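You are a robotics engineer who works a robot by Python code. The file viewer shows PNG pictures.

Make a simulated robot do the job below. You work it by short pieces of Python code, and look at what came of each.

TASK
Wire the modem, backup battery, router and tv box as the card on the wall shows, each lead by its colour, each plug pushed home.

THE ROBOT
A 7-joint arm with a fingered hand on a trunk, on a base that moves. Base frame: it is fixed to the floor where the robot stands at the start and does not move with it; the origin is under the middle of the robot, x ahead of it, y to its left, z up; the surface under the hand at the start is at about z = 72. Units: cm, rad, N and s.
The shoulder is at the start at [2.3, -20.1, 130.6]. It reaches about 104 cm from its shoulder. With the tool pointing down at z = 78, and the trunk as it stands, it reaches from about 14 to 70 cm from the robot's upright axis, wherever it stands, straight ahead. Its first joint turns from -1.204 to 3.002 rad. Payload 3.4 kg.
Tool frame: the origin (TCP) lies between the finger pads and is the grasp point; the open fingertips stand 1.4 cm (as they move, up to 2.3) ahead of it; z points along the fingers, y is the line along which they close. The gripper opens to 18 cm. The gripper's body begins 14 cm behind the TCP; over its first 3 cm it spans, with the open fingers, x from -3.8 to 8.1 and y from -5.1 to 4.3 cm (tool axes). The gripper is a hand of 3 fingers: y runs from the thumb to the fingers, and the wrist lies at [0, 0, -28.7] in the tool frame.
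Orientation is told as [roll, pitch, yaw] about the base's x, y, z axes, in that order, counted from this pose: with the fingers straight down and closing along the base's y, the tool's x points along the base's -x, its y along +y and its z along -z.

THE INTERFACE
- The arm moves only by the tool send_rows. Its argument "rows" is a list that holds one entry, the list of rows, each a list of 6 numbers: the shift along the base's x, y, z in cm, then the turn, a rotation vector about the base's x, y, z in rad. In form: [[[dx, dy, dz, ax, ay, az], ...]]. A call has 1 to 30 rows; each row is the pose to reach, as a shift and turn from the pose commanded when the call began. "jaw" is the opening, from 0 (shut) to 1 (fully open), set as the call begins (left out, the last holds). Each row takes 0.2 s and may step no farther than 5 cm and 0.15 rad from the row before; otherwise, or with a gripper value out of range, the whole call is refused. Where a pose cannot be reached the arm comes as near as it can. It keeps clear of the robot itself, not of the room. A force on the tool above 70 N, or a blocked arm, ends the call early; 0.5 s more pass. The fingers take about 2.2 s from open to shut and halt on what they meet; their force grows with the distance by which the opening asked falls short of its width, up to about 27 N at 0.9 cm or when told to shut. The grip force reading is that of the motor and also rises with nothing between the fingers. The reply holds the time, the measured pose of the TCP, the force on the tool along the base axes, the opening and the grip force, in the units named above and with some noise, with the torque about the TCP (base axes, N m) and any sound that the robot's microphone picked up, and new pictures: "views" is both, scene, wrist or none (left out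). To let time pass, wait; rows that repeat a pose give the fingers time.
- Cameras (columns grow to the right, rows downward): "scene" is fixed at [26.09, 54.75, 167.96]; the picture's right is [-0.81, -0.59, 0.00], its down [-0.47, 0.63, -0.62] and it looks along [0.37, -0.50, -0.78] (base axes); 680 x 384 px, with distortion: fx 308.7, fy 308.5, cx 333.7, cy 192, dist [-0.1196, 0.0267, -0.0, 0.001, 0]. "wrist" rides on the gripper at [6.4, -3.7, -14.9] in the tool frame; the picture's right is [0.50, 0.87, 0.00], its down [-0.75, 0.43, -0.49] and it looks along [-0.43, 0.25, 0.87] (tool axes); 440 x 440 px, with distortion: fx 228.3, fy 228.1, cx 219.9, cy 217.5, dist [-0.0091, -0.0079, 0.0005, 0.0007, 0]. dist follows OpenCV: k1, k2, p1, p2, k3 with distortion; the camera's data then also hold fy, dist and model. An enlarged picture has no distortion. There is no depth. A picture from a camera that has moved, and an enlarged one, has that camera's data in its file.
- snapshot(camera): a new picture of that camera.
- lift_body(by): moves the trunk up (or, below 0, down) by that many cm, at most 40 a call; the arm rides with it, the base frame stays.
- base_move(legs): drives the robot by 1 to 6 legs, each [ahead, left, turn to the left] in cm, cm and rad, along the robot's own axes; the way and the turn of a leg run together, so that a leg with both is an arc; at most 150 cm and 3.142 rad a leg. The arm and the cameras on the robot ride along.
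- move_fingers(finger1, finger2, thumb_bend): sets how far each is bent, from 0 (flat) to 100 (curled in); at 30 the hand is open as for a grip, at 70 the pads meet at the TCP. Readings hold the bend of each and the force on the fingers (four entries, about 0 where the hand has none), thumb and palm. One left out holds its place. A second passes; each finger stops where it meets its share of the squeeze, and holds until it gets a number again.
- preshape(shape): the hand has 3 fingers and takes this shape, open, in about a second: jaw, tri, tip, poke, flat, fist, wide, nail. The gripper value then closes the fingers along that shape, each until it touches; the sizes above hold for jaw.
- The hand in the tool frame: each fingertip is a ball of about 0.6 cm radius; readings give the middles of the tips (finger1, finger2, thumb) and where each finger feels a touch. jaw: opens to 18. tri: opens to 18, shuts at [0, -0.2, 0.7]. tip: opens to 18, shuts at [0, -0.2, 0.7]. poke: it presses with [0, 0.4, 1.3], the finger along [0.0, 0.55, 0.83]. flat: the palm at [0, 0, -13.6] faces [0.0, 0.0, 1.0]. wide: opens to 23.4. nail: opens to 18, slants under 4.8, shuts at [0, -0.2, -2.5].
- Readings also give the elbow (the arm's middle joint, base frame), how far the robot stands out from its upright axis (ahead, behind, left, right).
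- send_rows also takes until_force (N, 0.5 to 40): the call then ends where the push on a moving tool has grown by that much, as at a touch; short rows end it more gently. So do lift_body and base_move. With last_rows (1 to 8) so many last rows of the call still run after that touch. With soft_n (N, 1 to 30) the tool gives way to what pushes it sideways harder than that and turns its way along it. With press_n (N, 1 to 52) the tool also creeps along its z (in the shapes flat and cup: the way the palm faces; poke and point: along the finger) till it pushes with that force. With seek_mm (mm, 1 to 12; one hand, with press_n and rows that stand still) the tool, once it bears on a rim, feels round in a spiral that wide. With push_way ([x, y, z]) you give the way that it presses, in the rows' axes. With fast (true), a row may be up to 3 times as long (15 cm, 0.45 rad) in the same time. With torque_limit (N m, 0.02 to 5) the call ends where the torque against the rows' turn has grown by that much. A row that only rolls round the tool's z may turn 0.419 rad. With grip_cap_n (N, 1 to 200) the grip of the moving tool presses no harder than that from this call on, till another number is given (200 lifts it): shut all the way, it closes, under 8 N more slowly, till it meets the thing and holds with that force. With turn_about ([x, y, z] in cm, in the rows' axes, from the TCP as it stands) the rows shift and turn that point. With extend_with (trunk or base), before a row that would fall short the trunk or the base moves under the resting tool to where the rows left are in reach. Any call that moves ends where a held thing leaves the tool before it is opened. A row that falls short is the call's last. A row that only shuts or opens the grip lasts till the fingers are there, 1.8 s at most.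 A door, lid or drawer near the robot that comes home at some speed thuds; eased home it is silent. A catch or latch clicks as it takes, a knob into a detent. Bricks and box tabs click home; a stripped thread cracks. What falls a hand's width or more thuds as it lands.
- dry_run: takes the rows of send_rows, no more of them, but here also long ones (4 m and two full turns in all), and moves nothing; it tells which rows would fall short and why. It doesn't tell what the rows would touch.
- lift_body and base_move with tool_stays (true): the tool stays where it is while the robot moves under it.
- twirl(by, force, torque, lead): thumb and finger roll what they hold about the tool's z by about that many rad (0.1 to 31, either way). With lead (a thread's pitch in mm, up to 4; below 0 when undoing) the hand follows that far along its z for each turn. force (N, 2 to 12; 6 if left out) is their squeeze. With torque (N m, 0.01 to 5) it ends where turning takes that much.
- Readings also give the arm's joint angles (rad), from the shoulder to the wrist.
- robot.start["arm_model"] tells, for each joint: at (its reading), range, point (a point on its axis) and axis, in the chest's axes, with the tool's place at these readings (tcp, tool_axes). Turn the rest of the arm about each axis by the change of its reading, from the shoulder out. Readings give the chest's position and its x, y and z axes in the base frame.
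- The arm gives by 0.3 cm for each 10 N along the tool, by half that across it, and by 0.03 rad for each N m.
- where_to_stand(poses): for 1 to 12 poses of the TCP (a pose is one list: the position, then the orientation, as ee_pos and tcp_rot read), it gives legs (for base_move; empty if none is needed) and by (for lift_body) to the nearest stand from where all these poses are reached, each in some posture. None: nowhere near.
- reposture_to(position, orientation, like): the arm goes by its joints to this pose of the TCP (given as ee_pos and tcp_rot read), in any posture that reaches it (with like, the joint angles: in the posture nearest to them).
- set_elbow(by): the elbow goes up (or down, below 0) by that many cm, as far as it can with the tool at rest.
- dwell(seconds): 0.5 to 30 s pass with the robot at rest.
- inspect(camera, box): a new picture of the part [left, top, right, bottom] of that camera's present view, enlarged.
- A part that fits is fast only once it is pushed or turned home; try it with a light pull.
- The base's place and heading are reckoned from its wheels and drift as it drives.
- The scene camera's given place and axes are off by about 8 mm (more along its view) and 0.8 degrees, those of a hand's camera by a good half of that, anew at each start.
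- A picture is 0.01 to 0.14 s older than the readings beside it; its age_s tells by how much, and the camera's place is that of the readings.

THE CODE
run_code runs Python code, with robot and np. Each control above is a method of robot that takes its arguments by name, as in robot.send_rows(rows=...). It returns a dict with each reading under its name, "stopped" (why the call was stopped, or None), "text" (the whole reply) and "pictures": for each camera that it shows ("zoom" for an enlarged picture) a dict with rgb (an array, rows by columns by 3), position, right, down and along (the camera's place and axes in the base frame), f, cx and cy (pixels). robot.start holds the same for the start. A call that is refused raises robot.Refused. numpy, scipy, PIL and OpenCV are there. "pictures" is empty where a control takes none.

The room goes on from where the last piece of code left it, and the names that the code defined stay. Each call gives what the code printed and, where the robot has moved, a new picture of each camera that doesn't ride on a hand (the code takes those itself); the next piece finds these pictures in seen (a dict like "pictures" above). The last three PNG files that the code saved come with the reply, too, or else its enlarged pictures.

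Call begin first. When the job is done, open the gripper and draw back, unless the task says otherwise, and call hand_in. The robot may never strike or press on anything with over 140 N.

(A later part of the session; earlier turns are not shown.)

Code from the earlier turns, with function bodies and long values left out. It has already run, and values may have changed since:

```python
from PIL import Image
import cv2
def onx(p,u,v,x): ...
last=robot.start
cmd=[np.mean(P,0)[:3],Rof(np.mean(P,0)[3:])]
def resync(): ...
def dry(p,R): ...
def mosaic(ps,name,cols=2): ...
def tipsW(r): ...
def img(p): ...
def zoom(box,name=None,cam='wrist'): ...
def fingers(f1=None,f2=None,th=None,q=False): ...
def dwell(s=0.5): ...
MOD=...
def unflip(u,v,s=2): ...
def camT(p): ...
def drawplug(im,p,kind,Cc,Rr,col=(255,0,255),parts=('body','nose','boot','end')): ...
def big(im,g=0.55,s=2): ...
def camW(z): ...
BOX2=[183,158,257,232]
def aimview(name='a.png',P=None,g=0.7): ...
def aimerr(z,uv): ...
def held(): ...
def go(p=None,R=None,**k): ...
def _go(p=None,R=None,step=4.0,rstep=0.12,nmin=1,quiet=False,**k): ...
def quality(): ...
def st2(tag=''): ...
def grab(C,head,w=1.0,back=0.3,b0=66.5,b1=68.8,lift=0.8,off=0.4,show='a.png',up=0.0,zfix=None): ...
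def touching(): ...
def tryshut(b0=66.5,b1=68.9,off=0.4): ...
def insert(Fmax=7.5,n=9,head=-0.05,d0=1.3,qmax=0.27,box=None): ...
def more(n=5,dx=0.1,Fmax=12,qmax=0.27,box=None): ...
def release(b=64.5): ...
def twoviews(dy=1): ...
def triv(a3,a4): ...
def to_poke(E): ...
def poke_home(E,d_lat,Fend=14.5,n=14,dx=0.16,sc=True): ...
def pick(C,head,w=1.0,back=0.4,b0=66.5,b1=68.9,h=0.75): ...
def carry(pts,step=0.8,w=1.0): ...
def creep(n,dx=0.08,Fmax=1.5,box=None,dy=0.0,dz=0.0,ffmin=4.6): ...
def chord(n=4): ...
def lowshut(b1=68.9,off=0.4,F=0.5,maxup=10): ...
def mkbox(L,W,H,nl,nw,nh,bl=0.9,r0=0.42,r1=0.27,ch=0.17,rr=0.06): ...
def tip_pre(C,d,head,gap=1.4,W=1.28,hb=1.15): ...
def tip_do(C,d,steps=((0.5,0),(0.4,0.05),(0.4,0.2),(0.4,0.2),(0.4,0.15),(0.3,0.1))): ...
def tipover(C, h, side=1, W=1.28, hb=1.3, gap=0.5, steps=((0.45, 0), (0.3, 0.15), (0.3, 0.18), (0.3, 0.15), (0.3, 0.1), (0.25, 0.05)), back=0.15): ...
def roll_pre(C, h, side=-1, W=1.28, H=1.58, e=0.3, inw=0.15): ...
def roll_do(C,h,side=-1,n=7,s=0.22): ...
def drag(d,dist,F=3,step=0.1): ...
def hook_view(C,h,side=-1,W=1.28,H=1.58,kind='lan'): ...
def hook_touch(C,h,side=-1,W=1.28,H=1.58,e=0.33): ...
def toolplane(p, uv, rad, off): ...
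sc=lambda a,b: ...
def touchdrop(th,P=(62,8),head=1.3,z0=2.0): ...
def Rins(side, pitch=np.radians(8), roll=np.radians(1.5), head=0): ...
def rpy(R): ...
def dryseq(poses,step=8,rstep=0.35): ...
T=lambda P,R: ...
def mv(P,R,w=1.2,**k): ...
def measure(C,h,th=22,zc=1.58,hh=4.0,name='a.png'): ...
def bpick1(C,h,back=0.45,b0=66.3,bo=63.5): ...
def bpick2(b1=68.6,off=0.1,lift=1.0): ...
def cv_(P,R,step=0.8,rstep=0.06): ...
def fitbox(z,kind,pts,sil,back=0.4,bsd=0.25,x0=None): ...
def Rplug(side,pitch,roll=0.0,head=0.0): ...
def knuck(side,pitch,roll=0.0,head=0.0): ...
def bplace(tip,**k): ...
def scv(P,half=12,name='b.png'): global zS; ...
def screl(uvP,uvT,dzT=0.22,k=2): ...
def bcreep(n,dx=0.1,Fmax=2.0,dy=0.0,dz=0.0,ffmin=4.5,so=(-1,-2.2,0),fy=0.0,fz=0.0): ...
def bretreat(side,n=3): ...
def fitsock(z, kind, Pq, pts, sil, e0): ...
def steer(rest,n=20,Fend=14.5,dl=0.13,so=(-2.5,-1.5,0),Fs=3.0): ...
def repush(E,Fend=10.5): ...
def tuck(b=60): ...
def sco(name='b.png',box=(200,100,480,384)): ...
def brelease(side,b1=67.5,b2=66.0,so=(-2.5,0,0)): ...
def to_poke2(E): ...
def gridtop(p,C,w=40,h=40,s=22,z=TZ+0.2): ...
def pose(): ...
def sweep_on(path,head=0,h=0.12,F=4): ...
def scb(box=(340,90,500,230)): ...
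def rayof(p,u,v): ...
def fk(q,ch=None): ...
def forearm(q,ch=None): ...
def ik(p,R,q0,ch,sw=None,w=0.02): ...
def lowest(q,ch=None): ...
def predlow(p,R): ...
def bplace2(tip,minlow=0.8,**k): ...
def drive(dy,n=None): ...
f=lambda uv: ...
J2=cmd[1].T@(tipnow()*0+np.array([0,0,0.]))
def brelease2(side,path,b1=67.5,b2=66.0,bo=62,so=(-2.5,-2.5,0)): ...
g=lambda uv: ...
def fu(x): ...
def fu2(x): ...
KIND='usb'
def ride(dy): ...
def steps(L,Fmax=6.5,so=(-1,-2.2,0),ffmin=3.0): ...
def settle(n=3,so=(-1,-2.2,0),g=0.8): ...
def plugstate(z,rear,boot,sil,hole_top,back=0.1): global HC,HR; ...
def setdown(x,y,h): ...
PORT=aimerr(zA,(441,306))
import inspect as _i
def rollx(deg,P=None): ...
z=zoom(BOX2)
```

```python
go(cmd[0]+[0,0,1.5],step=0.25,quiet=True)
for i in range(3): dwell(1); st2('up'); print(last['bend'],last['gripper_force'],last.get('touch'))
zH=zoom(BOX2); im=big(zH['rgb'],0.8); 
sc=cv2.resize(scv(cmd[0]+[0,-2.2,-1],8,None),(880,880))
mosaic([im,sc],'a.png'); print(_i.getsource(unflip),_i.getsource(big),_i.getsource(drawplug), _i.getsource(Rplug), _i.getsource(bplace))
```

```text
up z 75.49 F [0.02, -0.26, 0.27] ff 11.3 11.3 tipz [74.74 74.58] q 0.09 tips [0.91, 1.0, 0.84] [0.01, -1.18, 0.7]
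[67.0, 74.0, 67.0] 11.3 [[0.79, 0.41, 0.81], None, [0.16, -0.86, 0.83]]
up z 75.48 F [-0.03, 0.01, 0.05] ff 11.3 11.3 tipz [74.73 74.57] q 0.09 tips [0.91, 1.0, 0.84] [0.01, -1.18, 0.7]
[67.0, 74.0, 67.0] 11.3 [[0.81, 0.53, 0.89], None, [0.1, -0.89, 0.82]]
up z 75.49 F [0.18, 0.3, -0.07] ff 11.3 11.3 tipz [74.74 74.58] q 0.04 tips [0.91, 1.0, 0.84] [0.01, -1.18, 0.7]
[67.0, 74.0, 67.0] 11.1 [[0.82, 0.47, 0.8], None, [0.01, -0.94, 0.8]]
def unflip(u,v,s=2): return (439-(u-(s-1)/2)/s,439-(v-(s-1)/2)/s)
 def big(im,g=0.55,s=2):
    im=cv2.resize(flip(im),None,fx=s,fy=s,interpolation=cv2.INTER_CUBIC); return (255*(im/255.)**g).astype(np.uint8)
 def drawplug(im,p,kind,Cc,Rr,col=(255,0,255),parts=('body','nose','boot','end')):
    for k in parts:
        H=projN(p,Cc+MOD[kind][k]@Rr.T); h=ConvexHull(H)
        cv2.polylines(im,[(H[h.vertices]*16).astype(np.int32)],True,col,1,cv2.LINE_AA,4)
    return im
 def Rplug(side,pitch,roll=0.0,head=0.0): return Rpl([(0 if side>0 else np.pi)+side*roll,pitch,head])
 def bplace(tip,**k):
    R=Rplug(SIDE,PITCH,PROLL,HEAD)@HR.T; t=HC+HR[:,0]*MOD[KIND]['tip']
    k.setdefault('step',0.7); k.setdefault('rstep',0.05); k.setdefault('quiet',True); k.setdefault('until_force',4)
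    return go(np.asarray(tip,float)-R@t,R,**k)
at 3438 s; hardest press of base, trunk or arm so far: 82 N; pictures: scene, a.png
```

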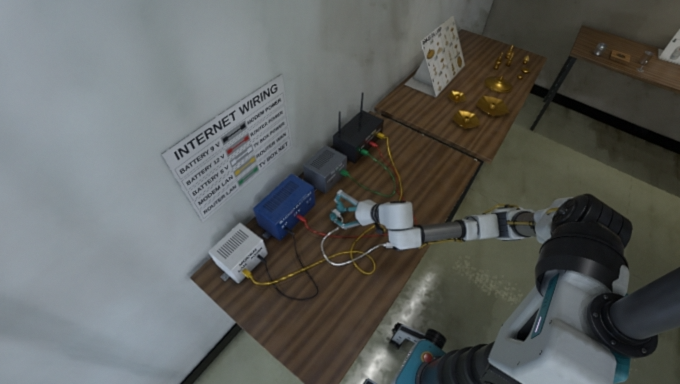

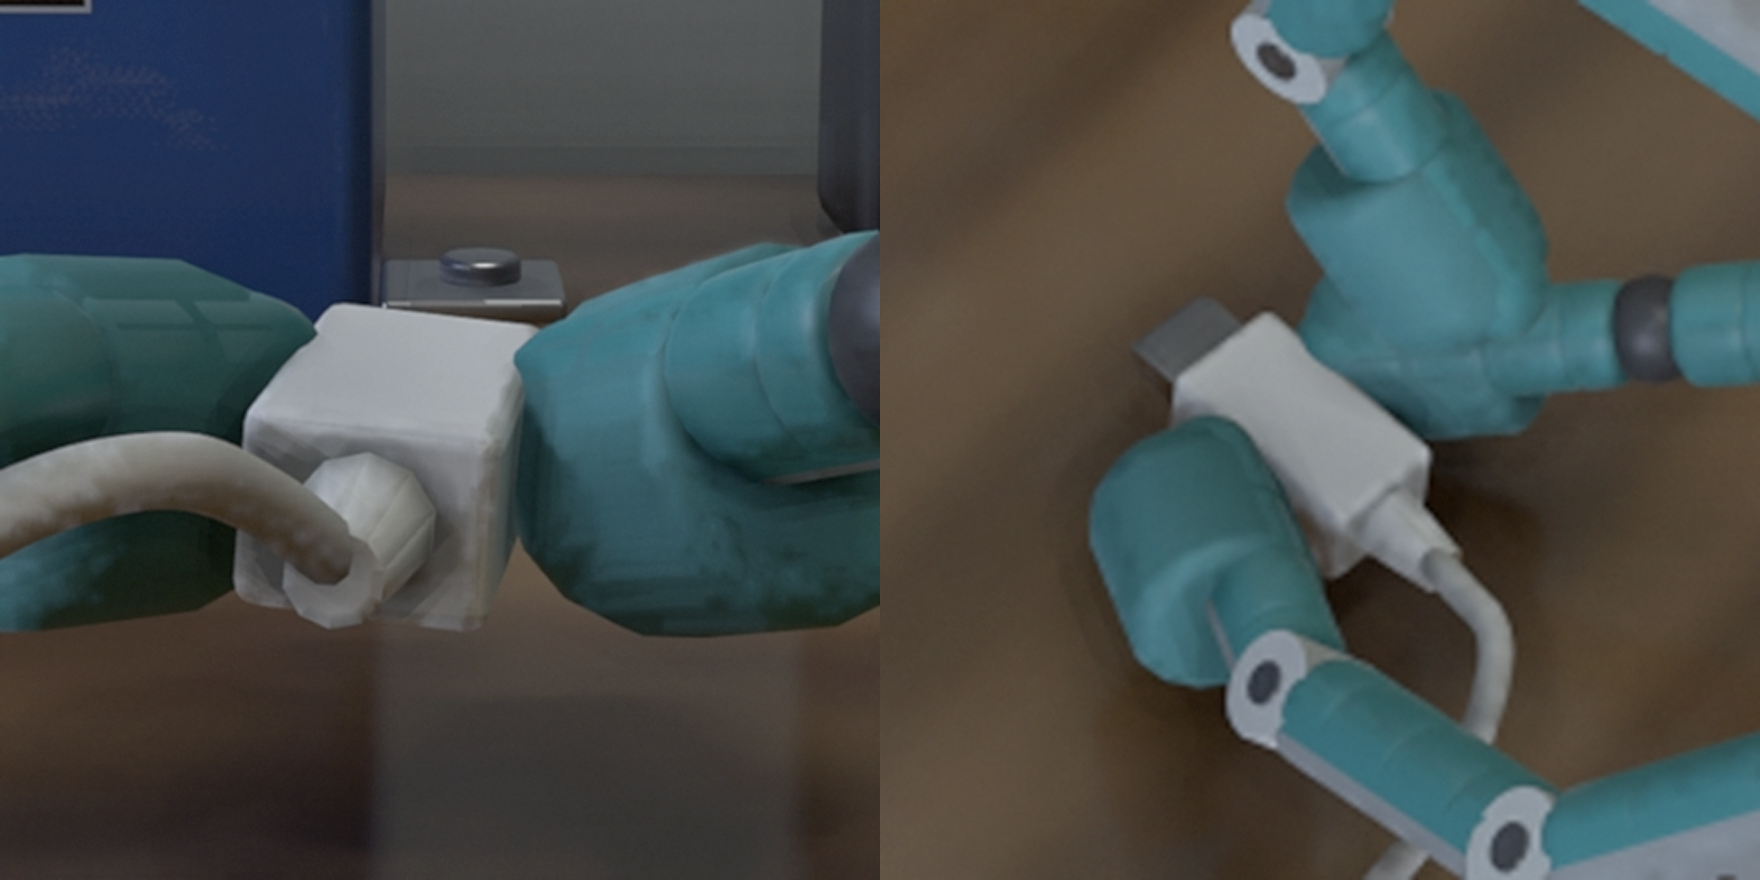

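```python
sil=[(350,303),(440,314),(525,323),(241,450),(235,570),(262,605),(440,628),(492,606),(511,556),(258,398),(324,312)]
HC,HR=fitbox(zH,KIND,[((-1.38,0,0),(361,524)),((-2.36,0,0),(331,581))],[('body',p) for p in sil],back=0.3,bsd=0.2,x0=np.array([0.3,0,0,-np.pi/2,0,0]))
im=drawplug(img(zH),camT(zH),KIND,HC,HR); Image.fromarray(big(im,0.8)).save('a.png')
Cw=cmd[0]+cmd[1]@HC; Rw=cmd[1]@HR; a=Rw[:,0]
print(Cw,'yaw %.1f pitchdown %.1f roll %.1f'%(np.degrees(np.arctan2(a[1],a[0])),np.degrees(-np.arcsin(a[2])),np.degrees(np.arcsin(Rw[2,1]))))
```

```text
in hand: offset [ 0.22  0.09 -0.27] roll,pitch,yaw [-1.495, -0.032, -0.163] res [-0.4, 0.1, -0.1, 0.6, 0.1, -0.4, -0.2, 0.3, -0.1, -0.6, -0.4, 0.3, 0.2, -0.2, 0.3, 0.5, -0.3, 1.9] sd [0.1, 0.009, 0.028, 0.012, 0.006, 0.007]
[63.25  4.78 74.37] yaw -9.3 pitchdown -1.8 roll 4.5
at 3438 s; hardest press of base, trunk or arm so far: 82 N; pictures: a.png
```

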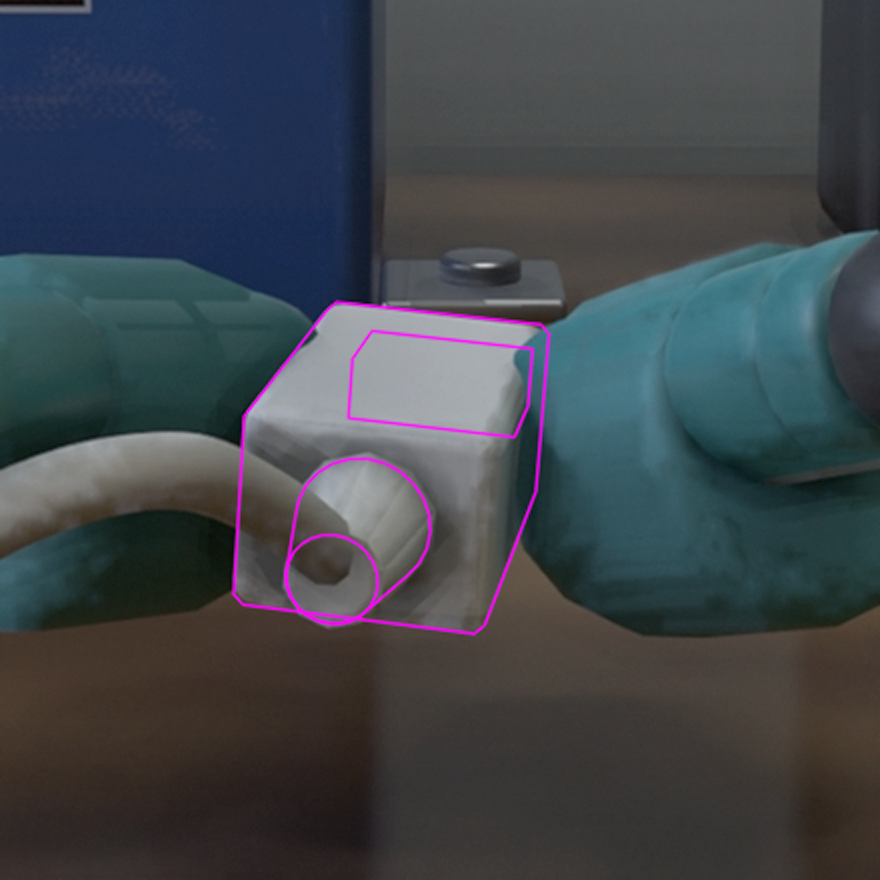

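```python
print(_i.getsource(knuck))
SIDE=1; PITCH=0.0; PROLL=0.0; HEAD=0.0
R=Rplug(SIDE,PITCH,PROLL,HEAD)@HR.T; t=HC+HR[:,0]*MOD[KIND]['tip']; p=PORT+[0.95,0,0]-R@t
print(p,R,predlow(p,R),dry(p,R)[:100])
print('tips at home',p+np.array(last['fingertips'])@R.T)
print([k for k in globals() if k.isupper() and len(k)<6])
```

```text
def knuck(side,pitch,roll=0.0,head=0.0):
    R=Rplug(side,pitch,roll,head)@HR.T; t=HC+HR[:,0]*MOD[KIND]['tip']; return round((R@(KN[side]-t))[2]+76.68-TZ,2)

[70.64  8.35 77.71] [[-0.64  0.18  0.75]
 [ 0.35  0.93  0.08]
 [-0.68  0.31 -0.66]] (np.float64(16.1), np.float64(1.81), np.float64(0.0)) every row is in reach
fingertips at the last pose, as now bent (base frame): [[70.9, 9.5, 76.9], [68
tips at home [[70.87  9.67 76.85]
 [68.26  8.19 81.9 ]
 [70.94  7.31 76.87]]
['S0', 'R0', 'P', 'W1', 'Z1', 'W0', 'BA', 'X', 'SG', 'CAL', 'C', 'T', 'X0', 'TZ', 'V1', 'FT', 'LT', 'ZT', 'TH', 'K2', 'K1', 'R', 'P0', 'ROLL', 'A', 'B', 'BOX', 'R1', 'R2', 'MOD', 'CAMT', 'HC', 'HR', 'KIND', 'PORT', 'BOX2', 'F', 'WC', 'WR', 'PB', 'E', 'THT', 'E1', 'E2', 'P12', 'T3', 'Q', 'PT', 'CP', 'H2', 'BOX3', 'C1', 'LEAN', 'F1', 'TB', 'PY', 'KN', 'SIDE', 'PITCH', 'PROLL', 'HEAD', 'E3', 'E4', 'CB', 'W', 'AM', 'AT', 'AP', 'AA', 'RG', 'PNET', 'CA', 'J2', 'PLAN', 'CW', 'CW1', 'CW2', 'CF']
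at 3438 s; hardest press of base, trunk or arm so far: 82 N; pictures: scene
```

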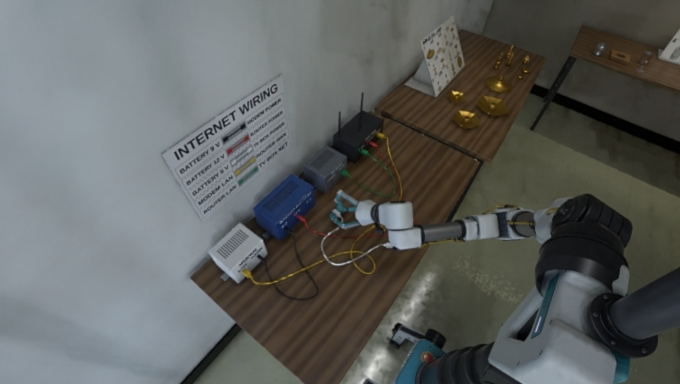

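```python
print(p+R@J2)
ok=bplace2(PORT+[-4.5,-1.0,-0.8]); st2()
if ok and held(): bplace2(PORT+[-1.0,0,-0.9],step=0.4); st2()
zA=aimview()
```

```text
[70.64  8.35 77.71]
pred (np.float64(15.1), np.float64(1.96), np.float64(0.0)) now 15.1 [0.379, 0.634, -0.81, 1.958, 0.03, -1.089, -0.248] tip-port [-4.5 -1.  -0.8] [-0.04, -0.14, -0.06] [1.68, 23.84, 120.85]
 z 76.97 F [-0.04, -0.14, -0.06] ff 11.2 11.3 tipz [76.11 76.13] q 0.07 tips [0.91, 1.0, 0.84] [0.01, -1.18, 0.7]
pred (np.float64(15.2), np.float64(1.85), np.float64(0.0)) now 14.9 [0.454, 0.578, -0.826, 1.857, 0.059, -1.072, -0.276] tip-port [-1.  -0.  -0.9] [0.05, 0.2, -0.4] [1.72, 23.79, 120.72]
 z 76.83 F [0.05, 0.2, -0.4] ff 11.2 11.4 tipz [75.97 75.99] q 0.04 tips [0.91, 1.0, 0.84] [0.01, -1.18, 0.7]
at 3444 s; hardest press of base, trunk or arm so far: 82 N; pictures: scene, a.png
```

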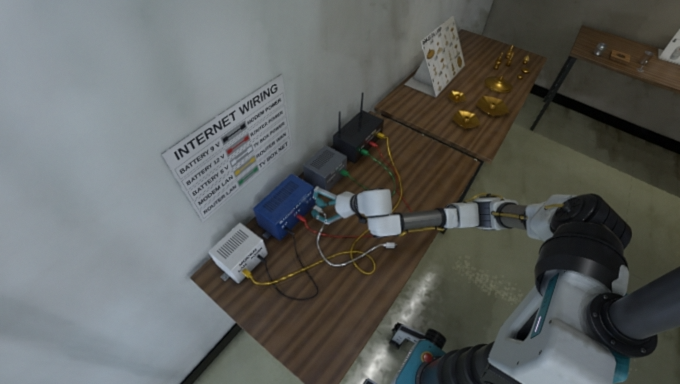

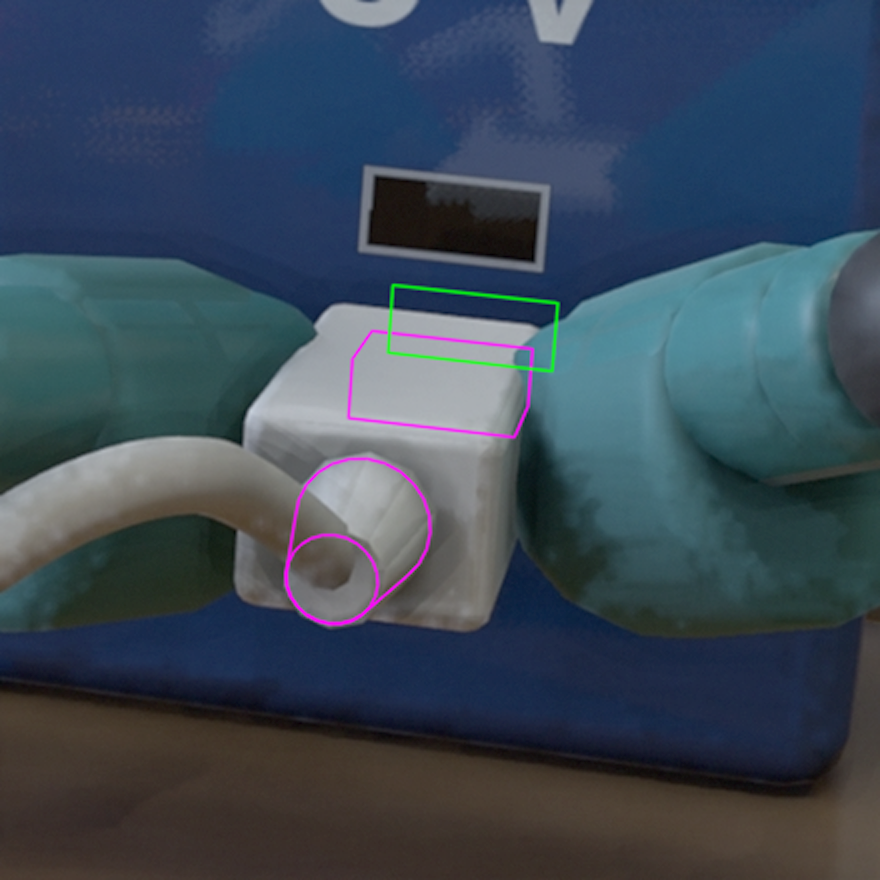

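```python
Pn=aimerr(zA,(454.2,218.8))
q=camW(zA); cs=[onx(q,*unflip(*uv),PORT[0]) for uv in [(365,166),(550,185),(543,272),(359,252)]]; print(np.array(cs))
scv(PORT+[-1.5,-2.2,0],6)
```

```text
port [72.51  8.65 76.5 ] minus tip [1.   0.2  0.85]
[[72.51  9.38 76.84]
 [72.51  7.93 76.84]
 [72.51  7.93 76.15]
 [72.51  9.38 76.15]]
at 3444 s; hardest press of base, trunk or arm so far: 82 N; pictures: b.png
```

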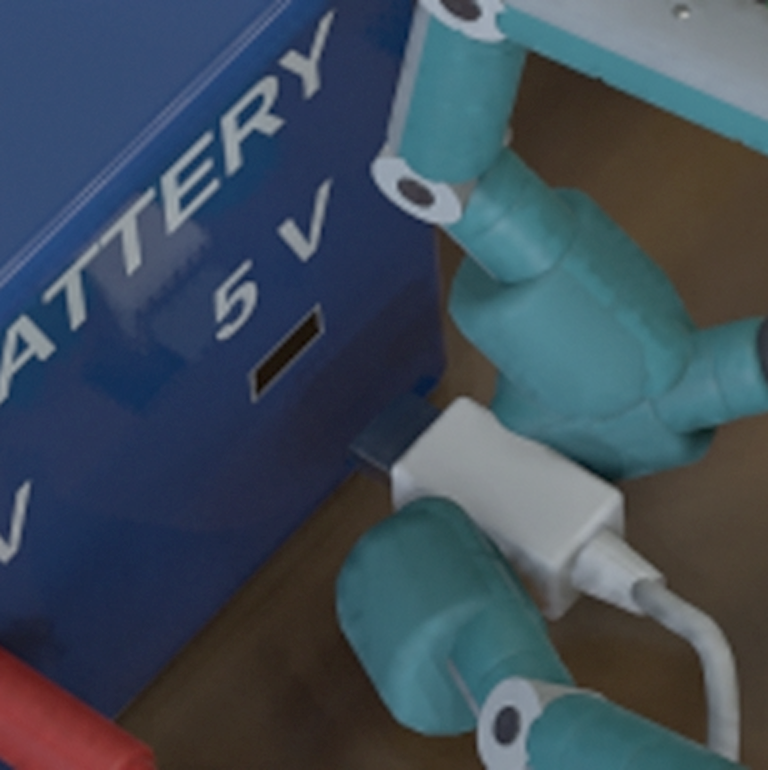

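```python
screl((286,353),(377,418),dzT=-0.63)
PORT=np.array([72.51,8.65,76.5])
bplace2(PORT+[-0.45,0,0],step=0.25); st2()
zA=aimview(None or 'c.png'); s=scv(PORT+[-1.5,-2.2,0],5,None)
mosaic([np.array(Image.open('c.png')),cv2.resize(s,(880,880))],'a.png')
```

```text
scene: port [72.7   6.41 76.68] port minus tip [1.35 0.22 0.63]
pred (np.float64(15.9), np.float64(1.86), np.float64(0.0)) now 15.8 [0.476, 0.569, -0.826, 1.855, 0.073, -1.087, -0.284] tip-port [-0.45 -0.    0.  ] [-0.4, -0.21, 0.1] [1.73, 23.8, 120.72]
 z 77.65 F [-0.4, -0.21, 0.1] ff 11.3 11.3 tipz [76.79 76.81] q 0.06 tips [0.91, 1.0, 0.84] [0.01, -1.18, 0.7]
at 3446 s; hardest press of base, trunk or arm so far: 82 N; pictures: scene, c.png, a.png
```

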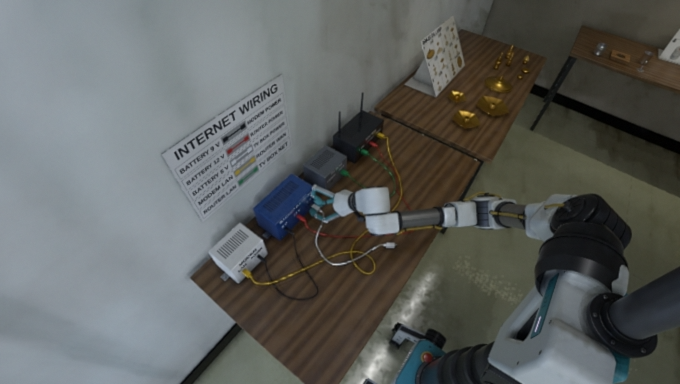

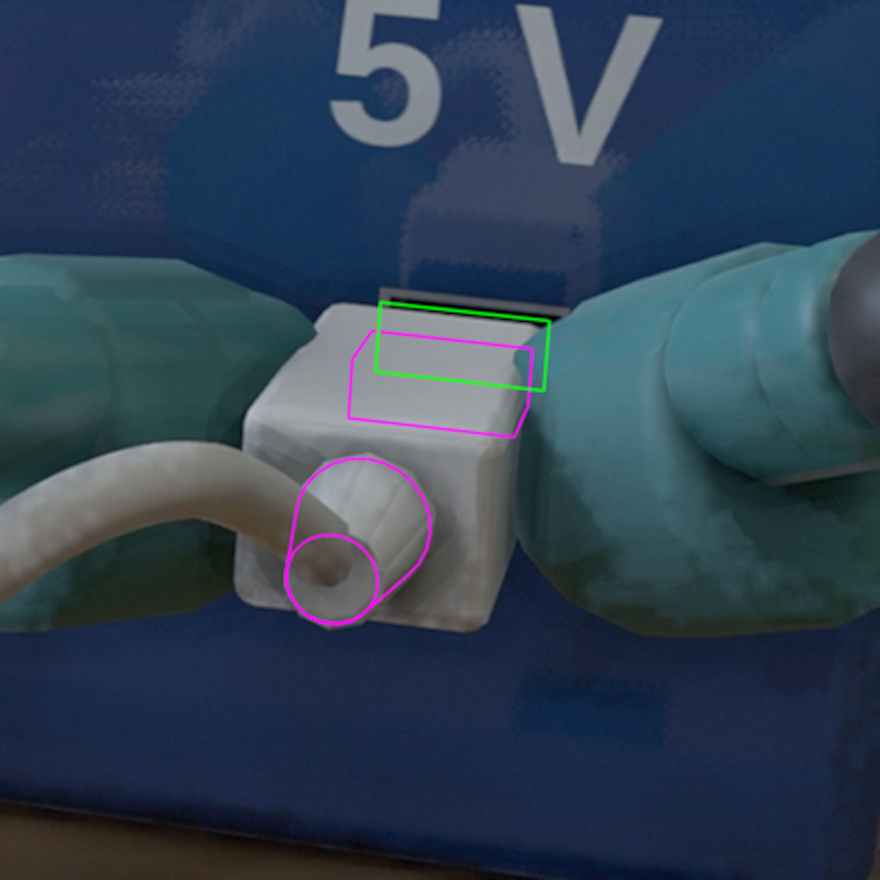

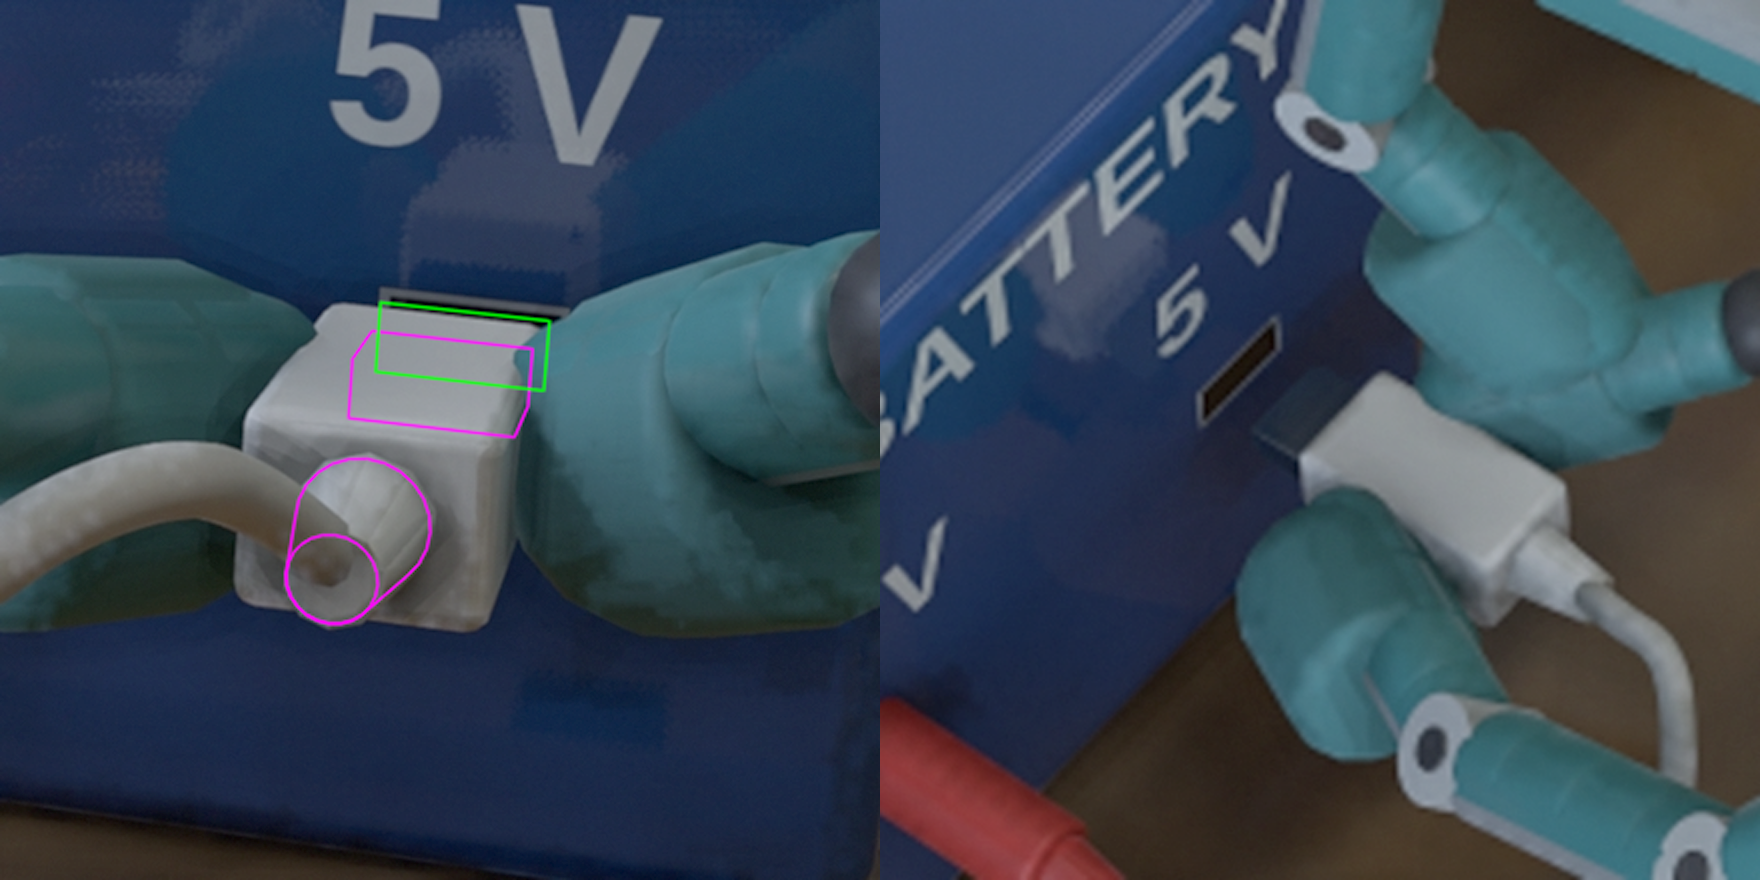

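```python
PORT=np.array([72.69,8.62,76.49])
bplace2(PORT+[-0.2,0,0],step=0.2); 
bcreep(8,dx=0.1,Fmax=2.5,ffmin=8,so=(-1.5,-2.2,0))
```

```text
pred (np.float64(16.0), np.float64(1.84), np.float64(0.0)) now 15.8 [0.483, 0.565, -0.826, 1.843, 0.079, -1.084, -0.288] tip-port [-0.2 -0.   0. ] [-0.16, 0.0, -0.16] [1.73, 23.8, 120.72]
cmd [69.77  8.53 77.66] ee [69.85, 8.42, 77.46] F [0.08, 0.04, 0.06] ff 11.3 11.2 heard None touch [[0.79, 0.48, 0.75], [0.08, -0.92, 0.76]]
   depth -0.10
cmd [69.87  8.53 77.66] ee [69.97, 8.38, 77.57] F [0.15, 0.22, -0.27] ff 11.3 11.4 heard None touch [[0.85, 0.37, 0.77], [0.11, -0.85, 0.85]]
   depth 0.00
cmd [69.97  8.53 77.66] ee [69.96, 8.3, 77.57] F [-0.46, -0.33, -0.08] ff 11.3 11.4 heard None touch [[0.84, 0.53, 0.75], [0.12, -0.95, 0.85]]
   depth 0.10
cmd [70.07  8.53 77.66] ee [70.01, 8.31, 77.58] F [-0.66, 0.17, -0.15] ff 11.3 11.3 heard None touch [[0.73, 0.5, 0.79], [0.08, -0.87, 0.75]]
   depth 0.20
cmd [70.17  8.53 77.66] ee [70.17, 8.41, 77.75] F [-2.37, 0.0, 0.46] ff 11.6 11.1 heard None touch [[0.79, 0.51, 0.82], [0.05, -0.93, 0.74]]
   depth 0.30
cmd [70.27  8.53 77.66] ee [70.2, 8.41, 77.58] F [-2.95, 0.37, 0.01] ff 11.6 11.1 heard None touch [[0.77, 0.52, 0.83], [0.19, -0.9, 0.74]]
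   depth 0.40
at 3456 s; hardest press of base, trunk or arm so far: 82 N; pictures: scene, a.png
```

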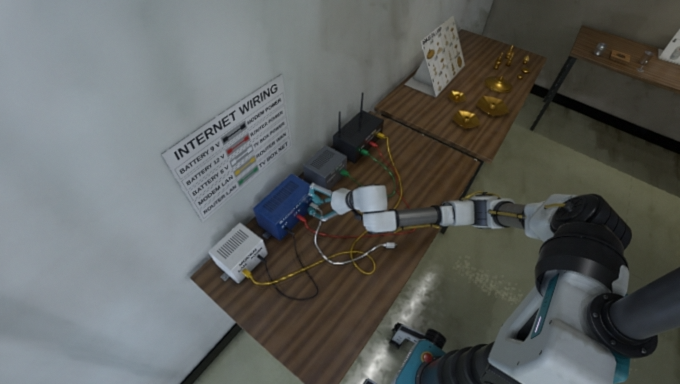

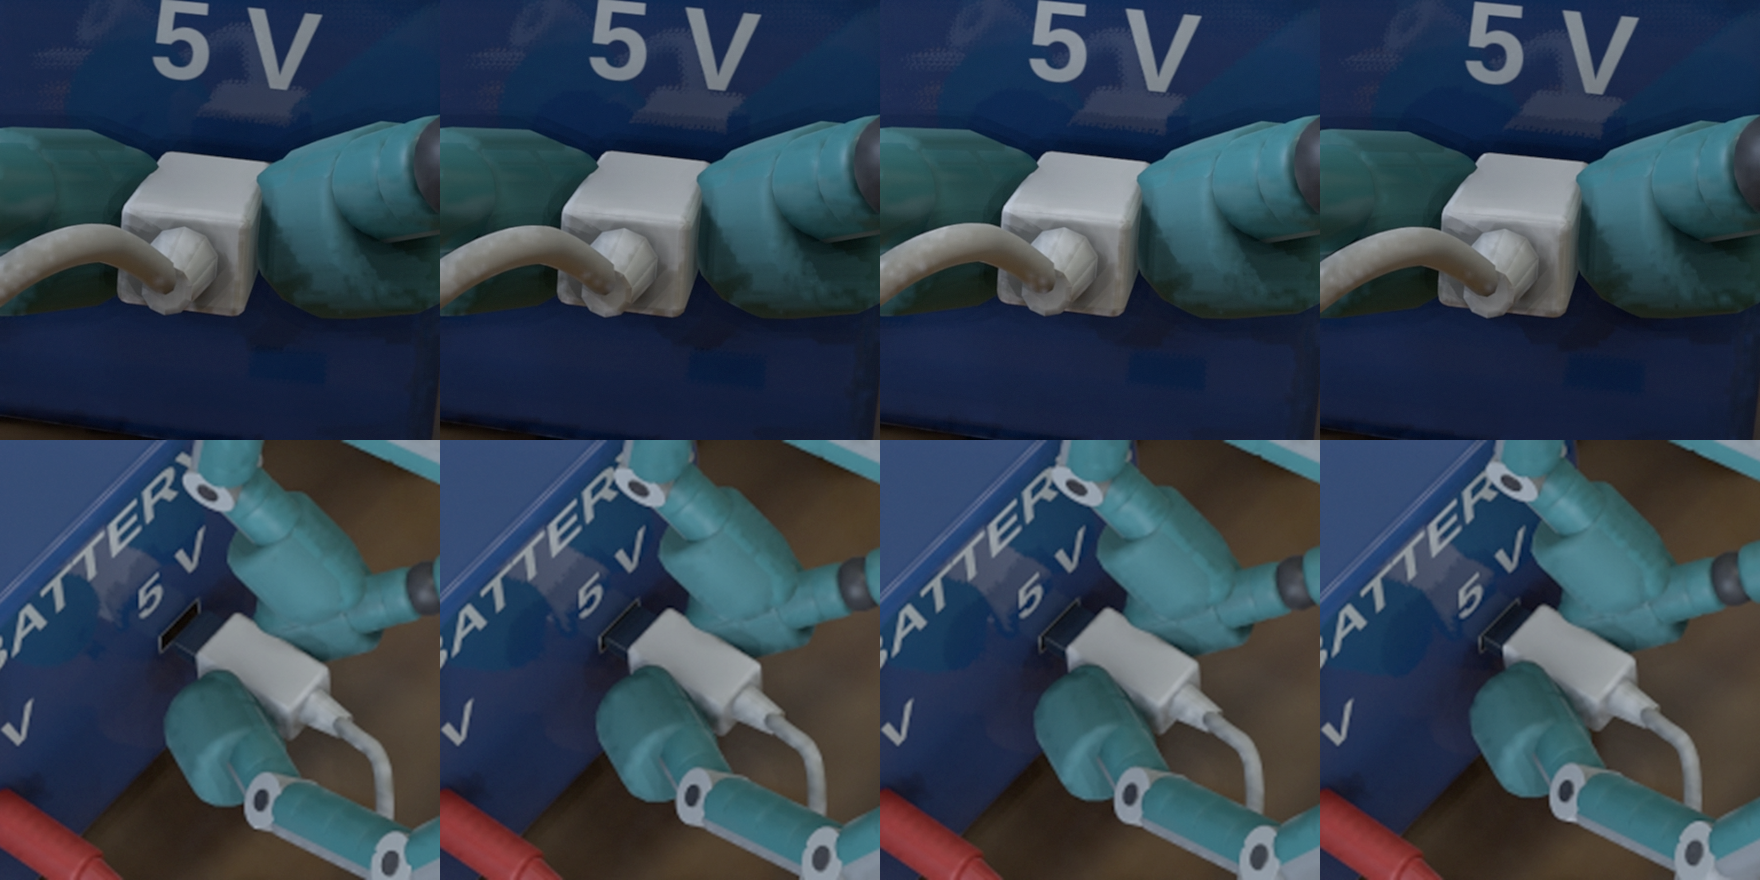

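```python
bcreep(8,dx=0.1,Fmax=9.5,ffmin=8,so=(-1.5,-2.2,0))
```

```text
cmd [70.37  8.53 77.66] ee [70.31, 8.35, 77.55] F [-4.36, -0.42, 0.68] ff 11.6 11.8 heard None touch [[0.75, 0.48, 0.8], [0.15, -0.92, 0.69]]
   depth 0.50
cmd [70.47  8.53 77.66] ee [70.32, 8.36, 77.55] F [-4.38, -0.41, 0.96] ff 11.5 11.6 heard None touch [[0.82, 0.48, 0.78], [0.13, -0.86, 0.71]]
   depth 0.60
cmd [70.57  8.53 77.66] ee [70.4, 8.42, 77.59] F [-6.03, -0.33, 0.47] ff 11.5 12.0 heard None touch [[0.92, 0.43, 0.82], [0.04, -0.91, 0.73]]
   depth 0.70
cmd [70.67  8.53 77.66] ee [70.58, 8.37, 77.76] F [-6.28, -1.0, 0.71] ff 11.5 12.0 heard None touch [[0.86, 0.57, 0.81], [0.11, -0.96, 0.73]]
   depth 0.80
cmd [70.77  8.53 77.66] ee [70.6, 8.31, 77.75] F [-7.75, -0.47, 1.21] ff 11.7 11.8 heard None touch [[0.87, 0.52, 0.83], [0.06, -0.92, 0.77]]
   depth 0.90
cmd [70.87  8.53 77.66] ee [70.61, 8.48, 77.76] F [-8.77, -0.97, 0.8] ff 11.6 11.9 heard None touch [[0.88, 0.3, 0.81], [-0.02, -0.91, 0.66]]
   depth 1.00
cmd [70.97  8.53 77.66] ee [70.69, 8.35, 77.68] F [-9.67, -0.68, 1.08] ff 4.6 4.5 heard None touch [[0.98, 0.42, 0.76], [0.2, -1.05, 0.83]]
   depth 1.10
at 3466 s; hardest press of base, trunk or arm so far: 82 N; pictures: scene, a.png
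```

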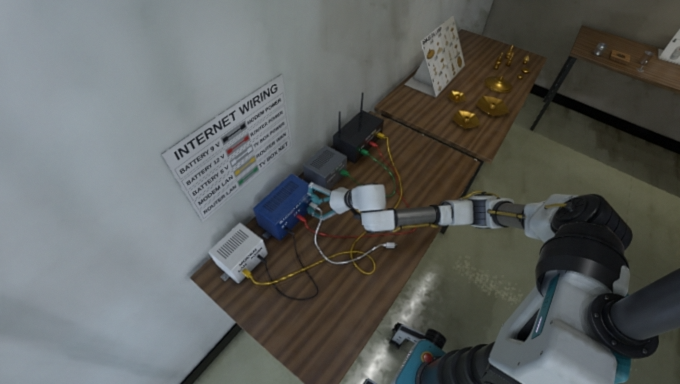

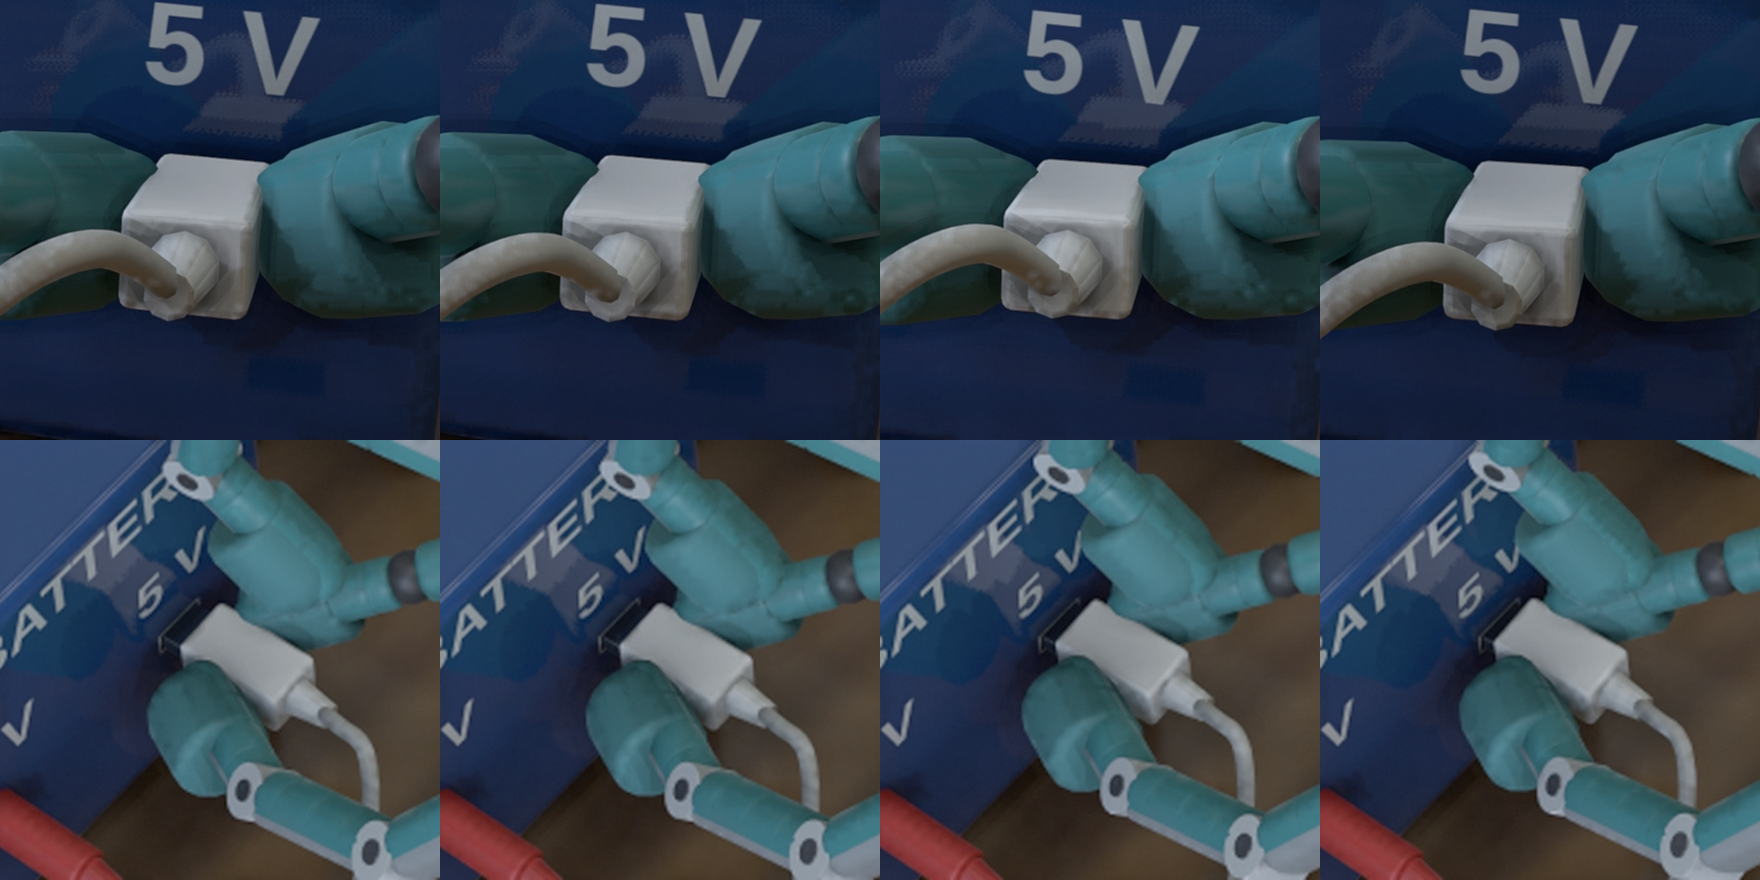

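```python
z=settle(2,so=(-1.5,-2.2,0))
```

```text
[9.1, 0.1, 0.1, 0.1, 10.2, 0.1] [-5.17, -1.26, 1.06] [[1.07, 0.45, 0.84], None, [0.23, -0.89, 0.93]] [66.0, 74.0, 68.0] [1.22, 0.8, 0.81] [0.04, -1.14, 0.92]
[6.5, 0.1, 0.1, 0.0, 6.5, 0.1] [-2.82, -0.48, -0.24] [[1.02, 0.36, 0.66], None, [0.25, -1.0, 0.73]] [67.0, 74.0, 66.0] [1.11, 0.78, 0.83] [-0.02, -1.38, 0.72]
at 3467 s; hardest press of base, trunk or arm so far: 82 N; pictures: scene, a.png
```

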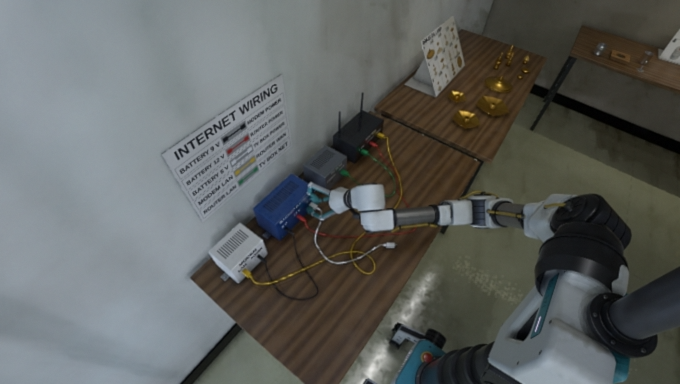

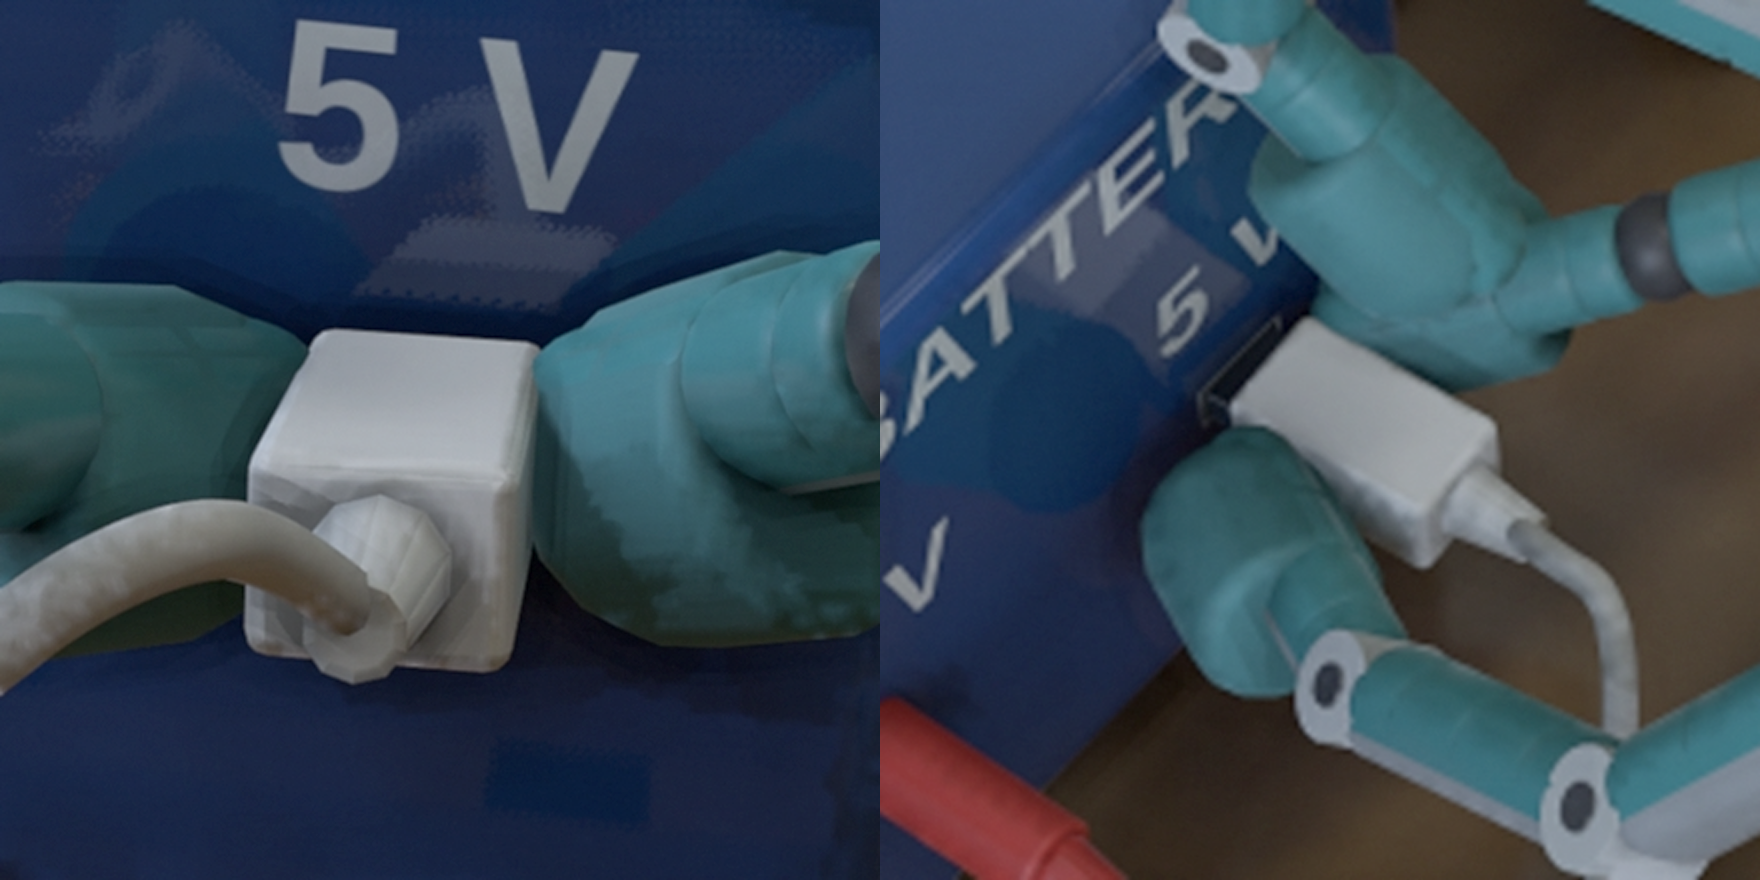

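```python
fingers(64.5,None,64.6); z=settle(2,so=(-1.5,-2.2,0))
```

```text
tips [[1.8, 1.13, 0.8], [-1.39, 0.73, -4.56], [-0.03, -1.88, 0.75]] bend [64.0, 74.0, 64.0] ff [0.0, 0.0, 0.0, 0.1, 0.0, 0.0] F [0.6, 0.9, 0.7] None
[0.0, 0.0, 0.1, 0.0, 0.0, 0.0] [0.27, 0.34, -0.1] None [64.0, 74.0, 64.0] [1.7, 0.91, 0.84] [0.03, -1.92, 0.61]
[0.0, 0.1, 0.1, 0.0, 0.0, 0.1] [-0.29, 0.09, 0.14] None [64.0, 74.0, 64.0] [1.7, 0.91, 0.84] [0.03, -1.92, 0.61]
at 3469 s; hardest press of base, trunk or arm so far: 82 N; pictures: scene, a.png
```

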